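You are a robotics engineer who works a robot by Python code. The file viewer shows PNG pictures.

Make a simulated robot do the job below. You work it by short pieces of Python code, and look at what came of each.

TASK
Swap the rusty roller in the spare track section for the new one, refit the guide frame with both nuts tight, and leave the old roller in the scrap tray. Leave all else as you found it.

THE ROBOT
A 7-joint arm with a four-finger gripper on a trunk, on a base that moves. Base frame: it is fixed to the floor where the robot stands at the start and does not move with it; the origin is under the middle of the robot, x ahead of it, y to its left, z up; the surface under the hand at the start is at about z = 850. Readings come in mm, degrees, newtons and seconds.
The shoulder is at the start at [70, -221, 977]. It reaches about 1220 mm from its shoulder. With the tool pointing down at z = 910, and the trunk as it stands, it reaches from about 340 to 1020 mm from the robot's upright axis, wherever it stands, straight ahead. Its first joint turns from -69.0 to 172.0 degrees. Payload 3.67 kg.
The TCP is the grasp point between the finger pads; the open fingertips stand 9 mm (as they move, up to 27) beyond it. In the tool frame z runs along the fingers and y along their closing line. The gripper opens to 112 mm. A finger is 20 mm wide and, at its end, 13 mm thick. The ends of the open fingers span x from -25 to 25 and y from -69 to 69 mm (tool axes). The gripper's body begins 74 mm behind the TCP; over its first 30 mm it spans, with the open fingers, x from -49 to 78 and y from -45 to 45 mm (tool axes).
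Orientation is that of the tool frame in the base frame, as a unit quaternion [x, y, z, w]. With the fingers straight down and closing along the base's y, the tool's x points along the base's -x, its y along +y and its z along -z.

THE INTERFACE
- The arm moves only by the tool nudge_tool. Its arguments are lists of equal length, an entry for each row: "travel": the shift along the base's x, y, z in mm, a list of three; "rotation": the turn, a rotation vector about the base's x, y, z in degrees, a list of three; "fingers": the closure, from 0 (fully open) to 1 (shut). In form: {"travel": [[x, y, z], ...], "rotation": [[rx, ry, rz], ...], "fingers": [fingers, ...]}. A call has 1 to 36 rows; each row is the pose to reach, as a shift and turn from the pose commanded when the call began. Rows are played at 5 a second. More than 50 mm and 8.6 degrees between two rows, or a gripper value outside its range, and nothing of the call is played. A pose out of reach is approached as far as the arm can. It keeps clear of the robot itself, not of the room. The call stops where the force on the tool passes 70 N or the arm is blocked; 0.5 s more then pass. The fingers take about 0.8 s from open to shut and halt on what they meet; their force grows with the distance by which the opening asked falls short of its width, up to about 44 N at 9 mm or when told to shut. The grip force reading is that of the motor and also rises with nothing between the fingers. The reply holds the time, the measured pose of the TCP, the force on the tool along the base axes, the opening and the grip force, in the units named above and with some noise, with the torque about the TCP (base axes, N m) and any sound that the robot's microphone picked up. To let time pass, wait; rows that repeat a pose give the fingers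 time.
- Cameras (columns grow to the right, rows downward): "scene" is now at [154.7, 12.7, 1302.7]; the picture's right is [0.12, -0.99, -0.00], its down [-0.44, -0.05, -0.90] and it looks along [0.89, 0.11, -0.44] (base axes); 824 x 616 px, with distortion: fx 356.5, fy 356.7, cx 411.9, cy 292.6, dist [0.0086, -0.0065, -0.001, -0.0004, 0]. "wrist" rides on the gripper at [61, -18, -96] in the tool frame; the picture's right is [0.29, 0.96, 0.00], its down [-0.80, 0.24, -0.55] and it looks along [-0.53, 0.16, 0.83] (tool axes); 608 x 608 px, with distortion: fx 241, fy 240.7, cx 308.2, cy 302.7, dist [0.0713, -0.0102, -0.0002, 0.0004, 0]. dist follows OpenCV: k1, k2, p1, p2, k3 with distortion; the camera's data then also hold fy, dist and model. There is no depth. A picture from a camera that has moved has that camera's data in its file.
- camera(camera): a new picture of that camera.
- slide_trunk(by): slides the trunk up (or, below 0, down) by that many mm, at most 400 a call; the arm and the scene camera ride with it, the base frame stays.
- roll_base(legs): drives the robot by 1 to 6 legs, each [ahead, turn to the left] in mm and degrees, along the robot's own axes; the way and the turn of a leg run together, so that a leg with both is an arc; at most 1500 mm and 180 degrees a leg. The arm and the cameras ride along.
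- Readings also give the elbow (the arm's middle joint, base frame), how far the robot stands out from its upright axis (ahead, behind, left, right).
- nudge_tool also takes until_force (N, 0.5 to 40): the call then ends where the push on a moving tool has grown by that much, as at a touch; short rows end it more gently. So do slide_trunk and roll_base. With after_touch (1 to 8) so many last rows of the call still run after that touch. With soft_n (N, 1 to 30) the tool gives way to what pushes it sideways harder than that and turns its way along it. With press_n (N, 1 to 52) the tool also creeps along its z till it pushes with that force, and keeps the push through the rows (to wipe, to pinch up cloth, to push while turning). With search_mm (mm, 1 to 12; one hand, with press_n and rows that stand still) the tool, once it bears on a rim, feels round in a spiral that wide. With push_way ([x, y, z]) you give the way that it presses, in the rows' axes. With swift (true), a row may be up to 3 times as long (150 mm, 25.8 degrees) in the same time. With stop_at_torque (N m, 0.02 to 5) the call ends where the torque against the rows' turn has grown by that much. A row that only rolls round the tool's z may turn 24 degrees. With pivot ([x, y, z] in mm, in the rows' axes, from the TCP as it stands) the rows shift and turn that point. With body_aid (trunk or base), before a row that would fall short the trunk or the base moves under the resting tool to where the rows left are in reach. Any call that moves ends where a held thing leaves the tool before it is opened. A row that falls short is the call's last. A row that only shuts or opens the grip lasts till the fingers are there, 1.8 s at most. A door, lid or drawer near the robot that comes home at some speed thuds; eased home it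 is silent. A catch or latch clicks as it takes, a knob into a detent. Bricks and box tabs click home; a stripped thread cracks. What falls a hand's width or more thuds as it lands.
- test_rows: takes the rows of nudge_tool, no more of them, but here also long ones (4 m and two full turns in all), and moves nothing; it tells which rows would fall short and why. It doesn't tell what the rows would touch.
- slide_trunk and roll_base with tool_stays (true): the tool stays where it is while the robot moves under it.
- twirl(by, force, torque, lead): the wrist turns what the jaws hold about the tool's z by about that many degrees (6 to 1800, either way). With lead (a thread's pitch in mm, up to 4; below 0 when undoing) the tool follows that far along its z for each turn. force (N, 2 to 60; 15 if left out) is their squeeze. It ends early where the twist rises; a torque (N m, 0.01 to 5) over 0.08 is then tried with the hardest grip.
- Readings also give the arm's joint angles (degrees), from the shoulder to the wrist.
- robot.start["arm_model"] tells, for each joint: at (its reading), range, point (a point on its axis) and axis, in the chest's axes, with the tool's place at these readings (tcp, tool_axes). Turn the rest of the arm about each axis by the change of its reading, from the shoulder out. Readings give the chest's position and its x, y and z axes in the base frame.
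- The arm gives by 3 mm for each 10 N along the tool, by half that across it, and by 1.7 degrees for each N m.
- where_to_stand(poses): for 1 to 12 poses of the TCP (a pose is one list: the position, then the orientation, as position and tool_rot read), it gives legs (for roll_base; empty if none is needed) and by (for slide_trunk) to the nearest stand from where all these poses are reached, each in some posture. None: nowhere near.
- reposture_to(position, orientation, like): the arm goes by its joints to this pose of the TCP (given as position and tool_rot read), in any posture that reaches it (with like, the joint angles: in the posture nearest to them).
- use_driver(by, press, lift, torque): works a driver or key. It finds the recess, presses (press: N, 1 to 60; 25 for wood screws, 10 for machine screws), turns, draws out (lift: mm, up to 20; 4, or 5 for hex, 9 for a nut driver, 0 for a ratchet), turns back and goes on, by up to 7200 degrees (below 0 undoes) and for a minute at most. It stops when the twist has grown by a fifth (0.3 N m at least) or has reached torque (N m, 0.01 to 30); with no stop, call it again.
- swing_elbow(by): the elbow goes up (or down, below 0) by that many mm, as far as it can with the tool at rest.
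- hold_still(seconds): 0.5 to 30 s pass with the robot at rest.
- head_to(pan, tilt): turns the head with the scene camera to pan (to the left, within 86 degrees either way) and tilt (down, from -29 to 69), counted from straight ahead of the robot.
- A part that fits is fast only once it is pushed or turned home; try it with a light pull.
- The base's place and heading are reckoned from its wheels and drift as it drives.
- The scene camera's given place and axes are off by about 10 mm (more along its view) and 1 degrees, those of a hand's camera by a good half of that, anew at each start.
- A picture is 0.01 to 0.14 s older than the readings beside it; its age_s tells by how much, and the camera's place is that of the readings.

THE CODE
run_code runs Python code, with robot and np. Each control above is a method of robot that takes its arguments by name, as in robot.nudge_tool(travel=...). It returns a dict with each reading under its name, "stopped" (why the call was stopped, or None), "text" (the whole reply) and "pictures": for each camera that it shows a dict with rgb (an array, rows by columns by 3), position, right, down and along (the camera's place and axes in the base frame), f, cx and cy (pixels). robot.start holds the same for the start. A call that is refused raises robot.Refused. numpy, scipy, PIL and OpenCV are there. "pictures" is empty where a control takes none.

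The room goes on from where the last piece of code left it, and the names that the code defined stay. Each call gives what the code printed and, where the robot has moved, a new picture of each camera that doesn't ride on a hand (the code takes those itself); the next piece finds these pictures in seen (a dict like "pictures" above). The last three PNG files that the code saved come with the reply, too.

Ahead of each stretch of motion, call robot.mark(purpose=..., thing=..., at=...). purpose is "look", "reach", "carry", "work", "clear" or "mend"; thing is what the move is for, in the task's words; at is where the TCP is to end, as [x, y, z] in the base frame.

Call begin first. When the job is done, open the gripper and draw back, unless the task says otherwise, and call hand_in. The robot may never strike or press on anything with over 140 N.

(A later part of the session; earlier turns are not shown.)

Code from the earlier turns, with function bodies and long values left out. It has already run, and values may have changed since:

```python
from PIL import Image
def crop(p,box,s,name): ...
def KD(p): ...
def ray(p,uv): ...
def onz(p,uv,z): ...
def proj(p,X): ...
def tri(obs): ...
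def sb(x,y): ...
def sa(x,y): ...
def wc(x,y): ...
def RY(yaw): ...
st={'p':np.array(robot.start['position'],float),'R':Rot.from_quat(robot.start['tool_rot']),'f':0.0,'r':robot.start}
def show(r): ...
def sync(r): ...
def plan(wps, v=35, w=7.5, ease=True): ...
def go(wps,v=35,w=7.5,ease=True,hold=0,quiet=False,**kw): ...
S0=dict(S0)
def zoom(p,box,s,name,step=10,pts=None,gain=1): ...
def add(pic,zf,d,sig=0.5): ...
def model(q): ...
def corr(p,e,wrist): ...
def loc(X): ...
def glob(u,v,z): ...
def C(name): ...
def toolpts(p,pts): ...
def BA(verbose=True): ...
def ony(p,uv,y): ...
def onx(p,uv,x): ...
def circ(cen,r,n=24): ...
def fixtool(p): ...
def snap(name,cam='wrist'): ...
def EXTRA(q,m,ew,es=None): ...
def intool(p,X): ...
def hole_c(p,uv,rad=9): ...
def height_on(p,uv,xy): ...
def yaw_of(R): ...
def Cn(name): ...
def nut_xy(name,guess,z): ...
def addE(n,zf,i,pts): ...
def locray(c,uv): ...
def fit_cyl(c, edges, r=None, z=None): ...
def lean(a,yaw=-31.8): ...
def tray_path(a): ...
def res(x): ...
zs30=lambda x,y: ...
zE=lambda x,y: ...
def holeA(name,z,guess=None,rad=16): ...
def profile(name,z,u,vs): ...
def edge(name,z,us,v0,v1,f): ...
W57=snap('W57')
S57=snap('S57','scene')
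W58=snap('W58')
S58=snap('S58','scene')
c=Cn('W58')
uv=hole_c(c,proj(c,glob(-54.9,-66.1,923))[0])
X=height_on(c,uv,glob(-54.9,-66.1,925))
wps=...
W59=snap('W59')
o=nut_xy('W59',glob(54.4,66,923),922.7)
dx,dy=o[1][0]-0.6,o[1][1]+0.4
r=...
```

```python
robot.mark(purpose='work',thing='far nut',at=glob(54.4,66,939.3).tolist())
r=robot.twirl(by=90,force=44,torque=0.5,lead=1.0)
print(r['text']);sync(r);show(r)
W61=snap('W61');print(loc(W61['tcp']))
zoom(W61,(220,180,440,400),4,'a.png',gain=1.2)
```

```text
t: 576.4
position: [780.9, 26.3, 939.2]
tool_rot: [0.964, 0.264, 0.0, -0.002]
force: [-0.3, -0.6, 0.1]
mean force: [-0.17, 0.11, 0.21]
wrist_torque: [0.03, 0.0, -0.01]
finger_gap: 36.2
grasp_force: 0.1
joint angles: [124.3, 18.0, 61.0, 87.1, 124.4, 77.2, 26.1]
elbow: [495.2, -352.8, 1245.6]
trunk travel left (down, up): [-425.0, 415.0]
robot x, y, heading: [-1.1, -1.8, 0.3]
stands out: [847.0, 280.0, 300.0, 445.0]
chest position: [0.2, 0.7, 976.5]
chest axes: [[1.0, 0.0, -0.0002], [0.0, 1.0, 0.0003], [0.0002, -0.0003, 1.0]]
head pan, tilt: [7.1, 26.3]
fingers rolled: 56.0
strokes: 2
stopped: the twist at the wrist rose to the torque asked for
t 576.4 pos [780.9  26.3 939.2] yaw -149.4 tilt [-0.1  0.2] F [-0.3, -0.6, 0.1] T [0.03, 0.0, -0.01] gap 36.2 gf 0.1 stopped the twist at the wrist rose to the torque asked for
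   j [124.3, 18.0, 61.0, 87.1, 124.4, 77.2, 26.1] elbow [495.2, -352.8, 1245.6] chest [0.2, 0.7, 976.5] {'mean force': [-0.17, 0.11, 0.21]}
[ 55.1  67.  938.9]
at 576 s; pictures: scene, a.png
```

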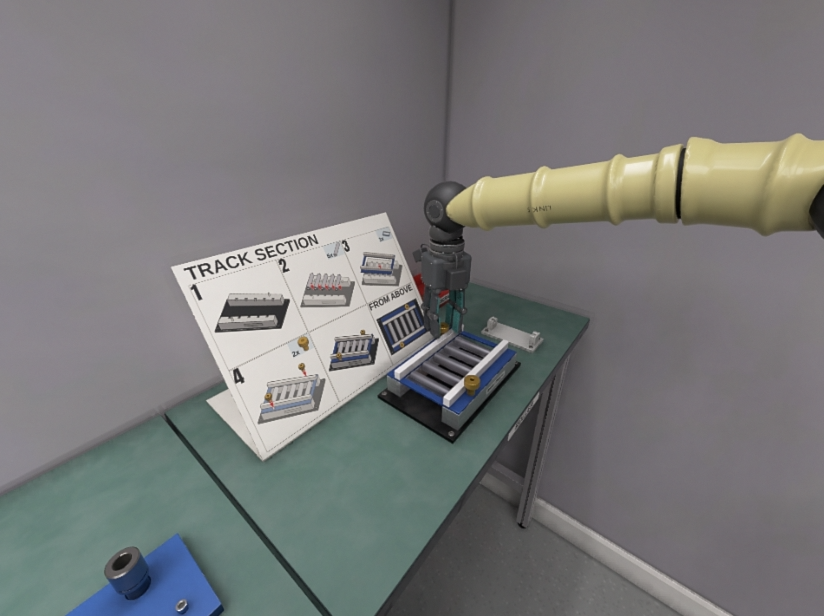

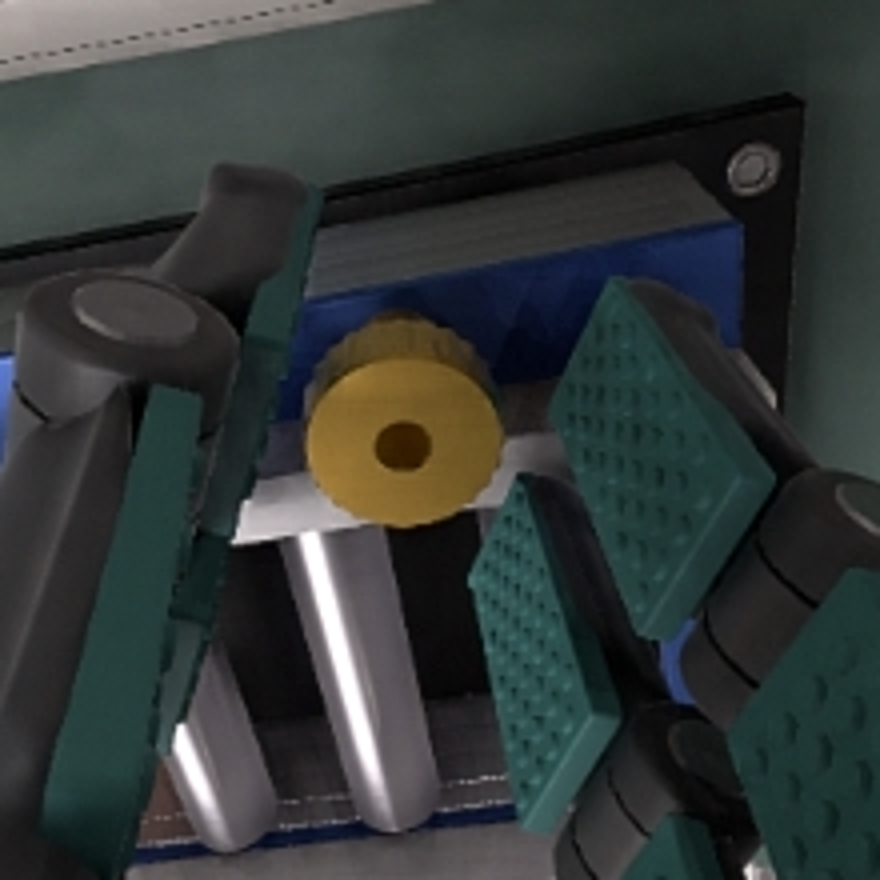

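```python
st['f']=0.68
robot.mark(purpose='clear',thing='far nut',at=glob(-30,-10,1075).tolist())
l=loc(st['p'])
r=go([(glob(l[0],l[1],965),None,0.6),(glob(25,35,1020),RY(-138),0.25),(glob(-30,-10,1075),RY(-122),0)],v=30,hold=1)
W62=snap('W62');S62=snap('S62','scene')
zoom(W62,(130,100,520,400),3,'a.png')
ims=[Image.fromarray(p['rgb']).crop((370,260,560,450)).resize((665,665),Image.BICUBIC) for p in (S0,S62)]
im=Image.new('RGB',(1330,665));[im.paste(a,(665*i,0)) for i,a in enumerate(ims)];im.save('b.png')
ims=[Image.fromarray(p['rgb']).crop((450,362,494,410)).resize((528,576),Image.BICUBIC) for p in (S0,S62)]
im=Image.new('RGB',(1056,576));[im.paste(a,(528*i,0)) for i,a in enumerate(ims)];im.save('c.png')
```

```text
t 578.5 pos [ 667.8   10.2 1075.7] yaw -121.7 tilt [0.3 0. ] F [0.2, 0.6, 0.2] T [0.04, 0.01, -0.01] gap 111.5 gf 0.1 stopped None
   j [133.0, 25.2, 70.5, 97.4, 127.9, 87.0, 6.2] elbow [432.7, -410.5, 1296.2] chest [0.3, 0.8, 976.5] {}
at 579 s; pictures: scene, a.png, b.png, c.png
```

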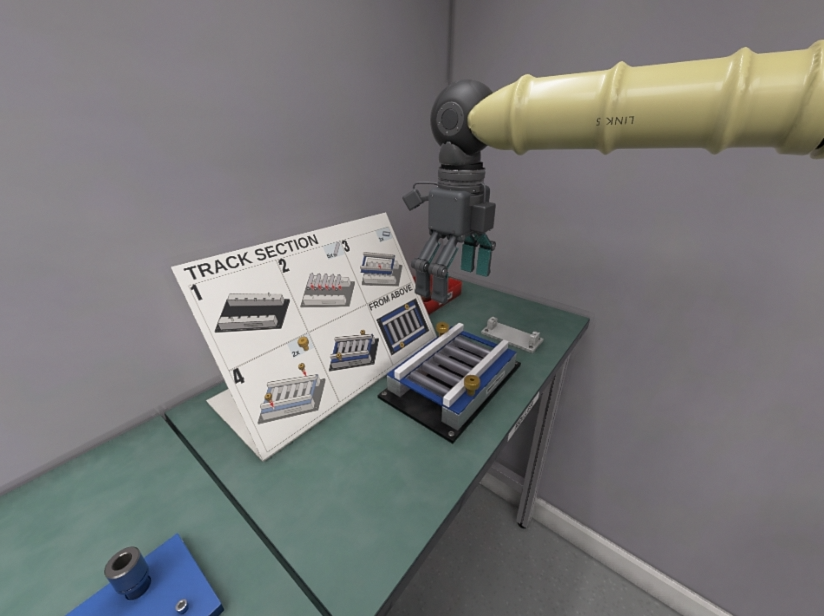

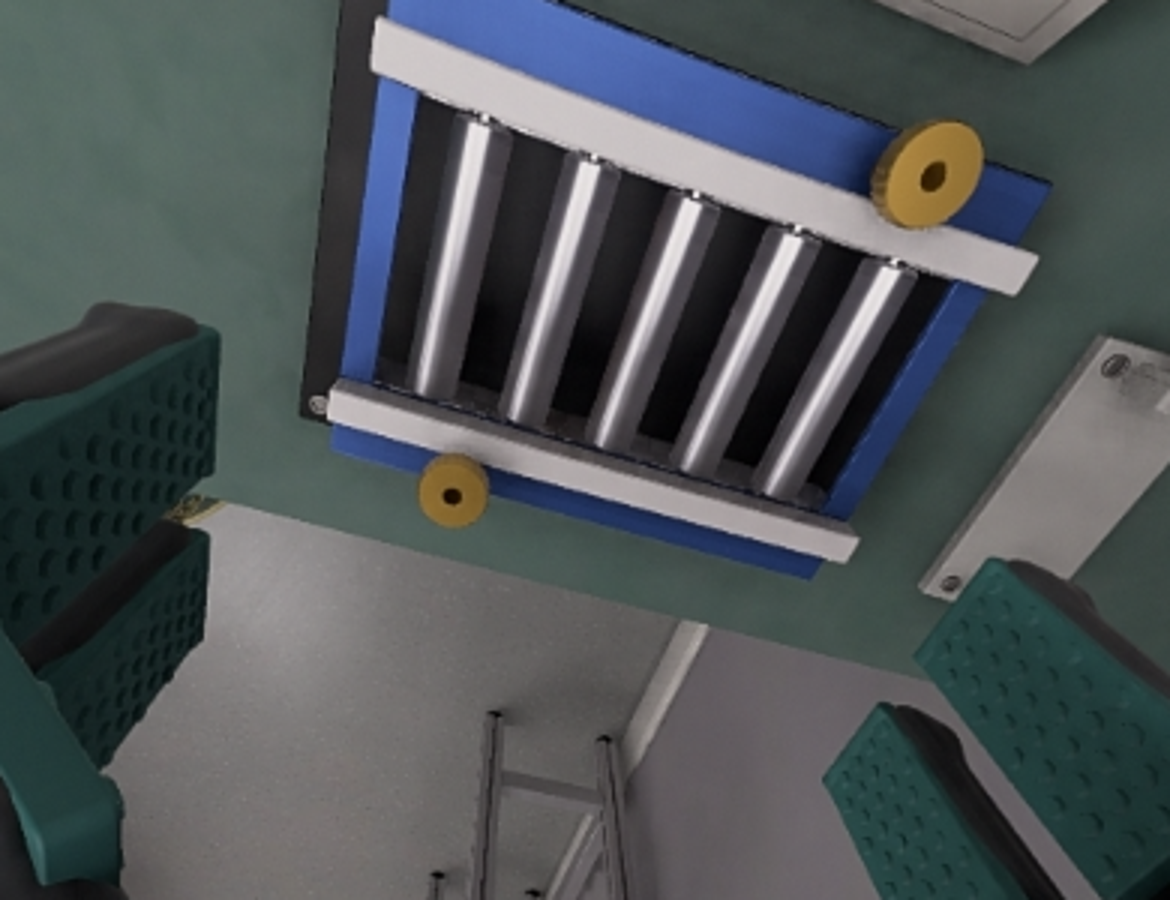

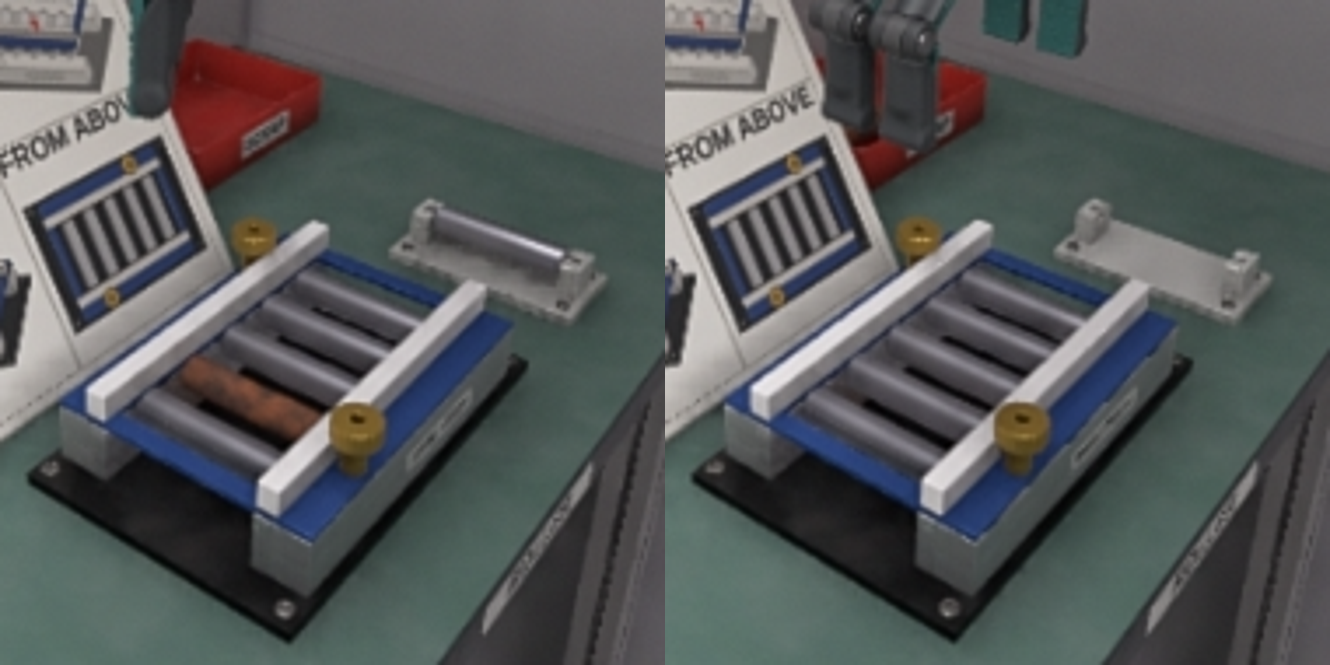

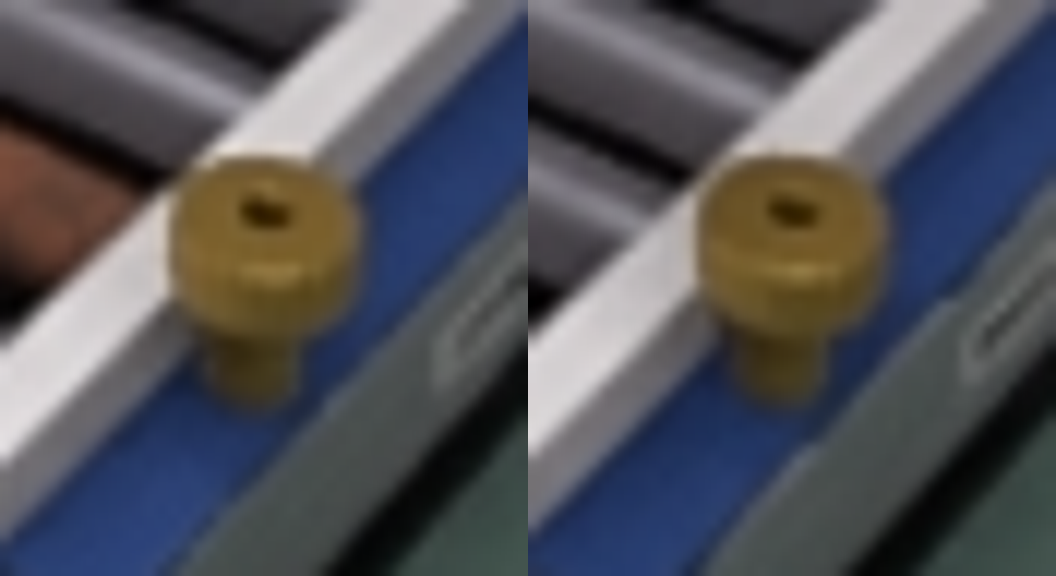

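Request:
hand_in()

```text
Handed in.
```

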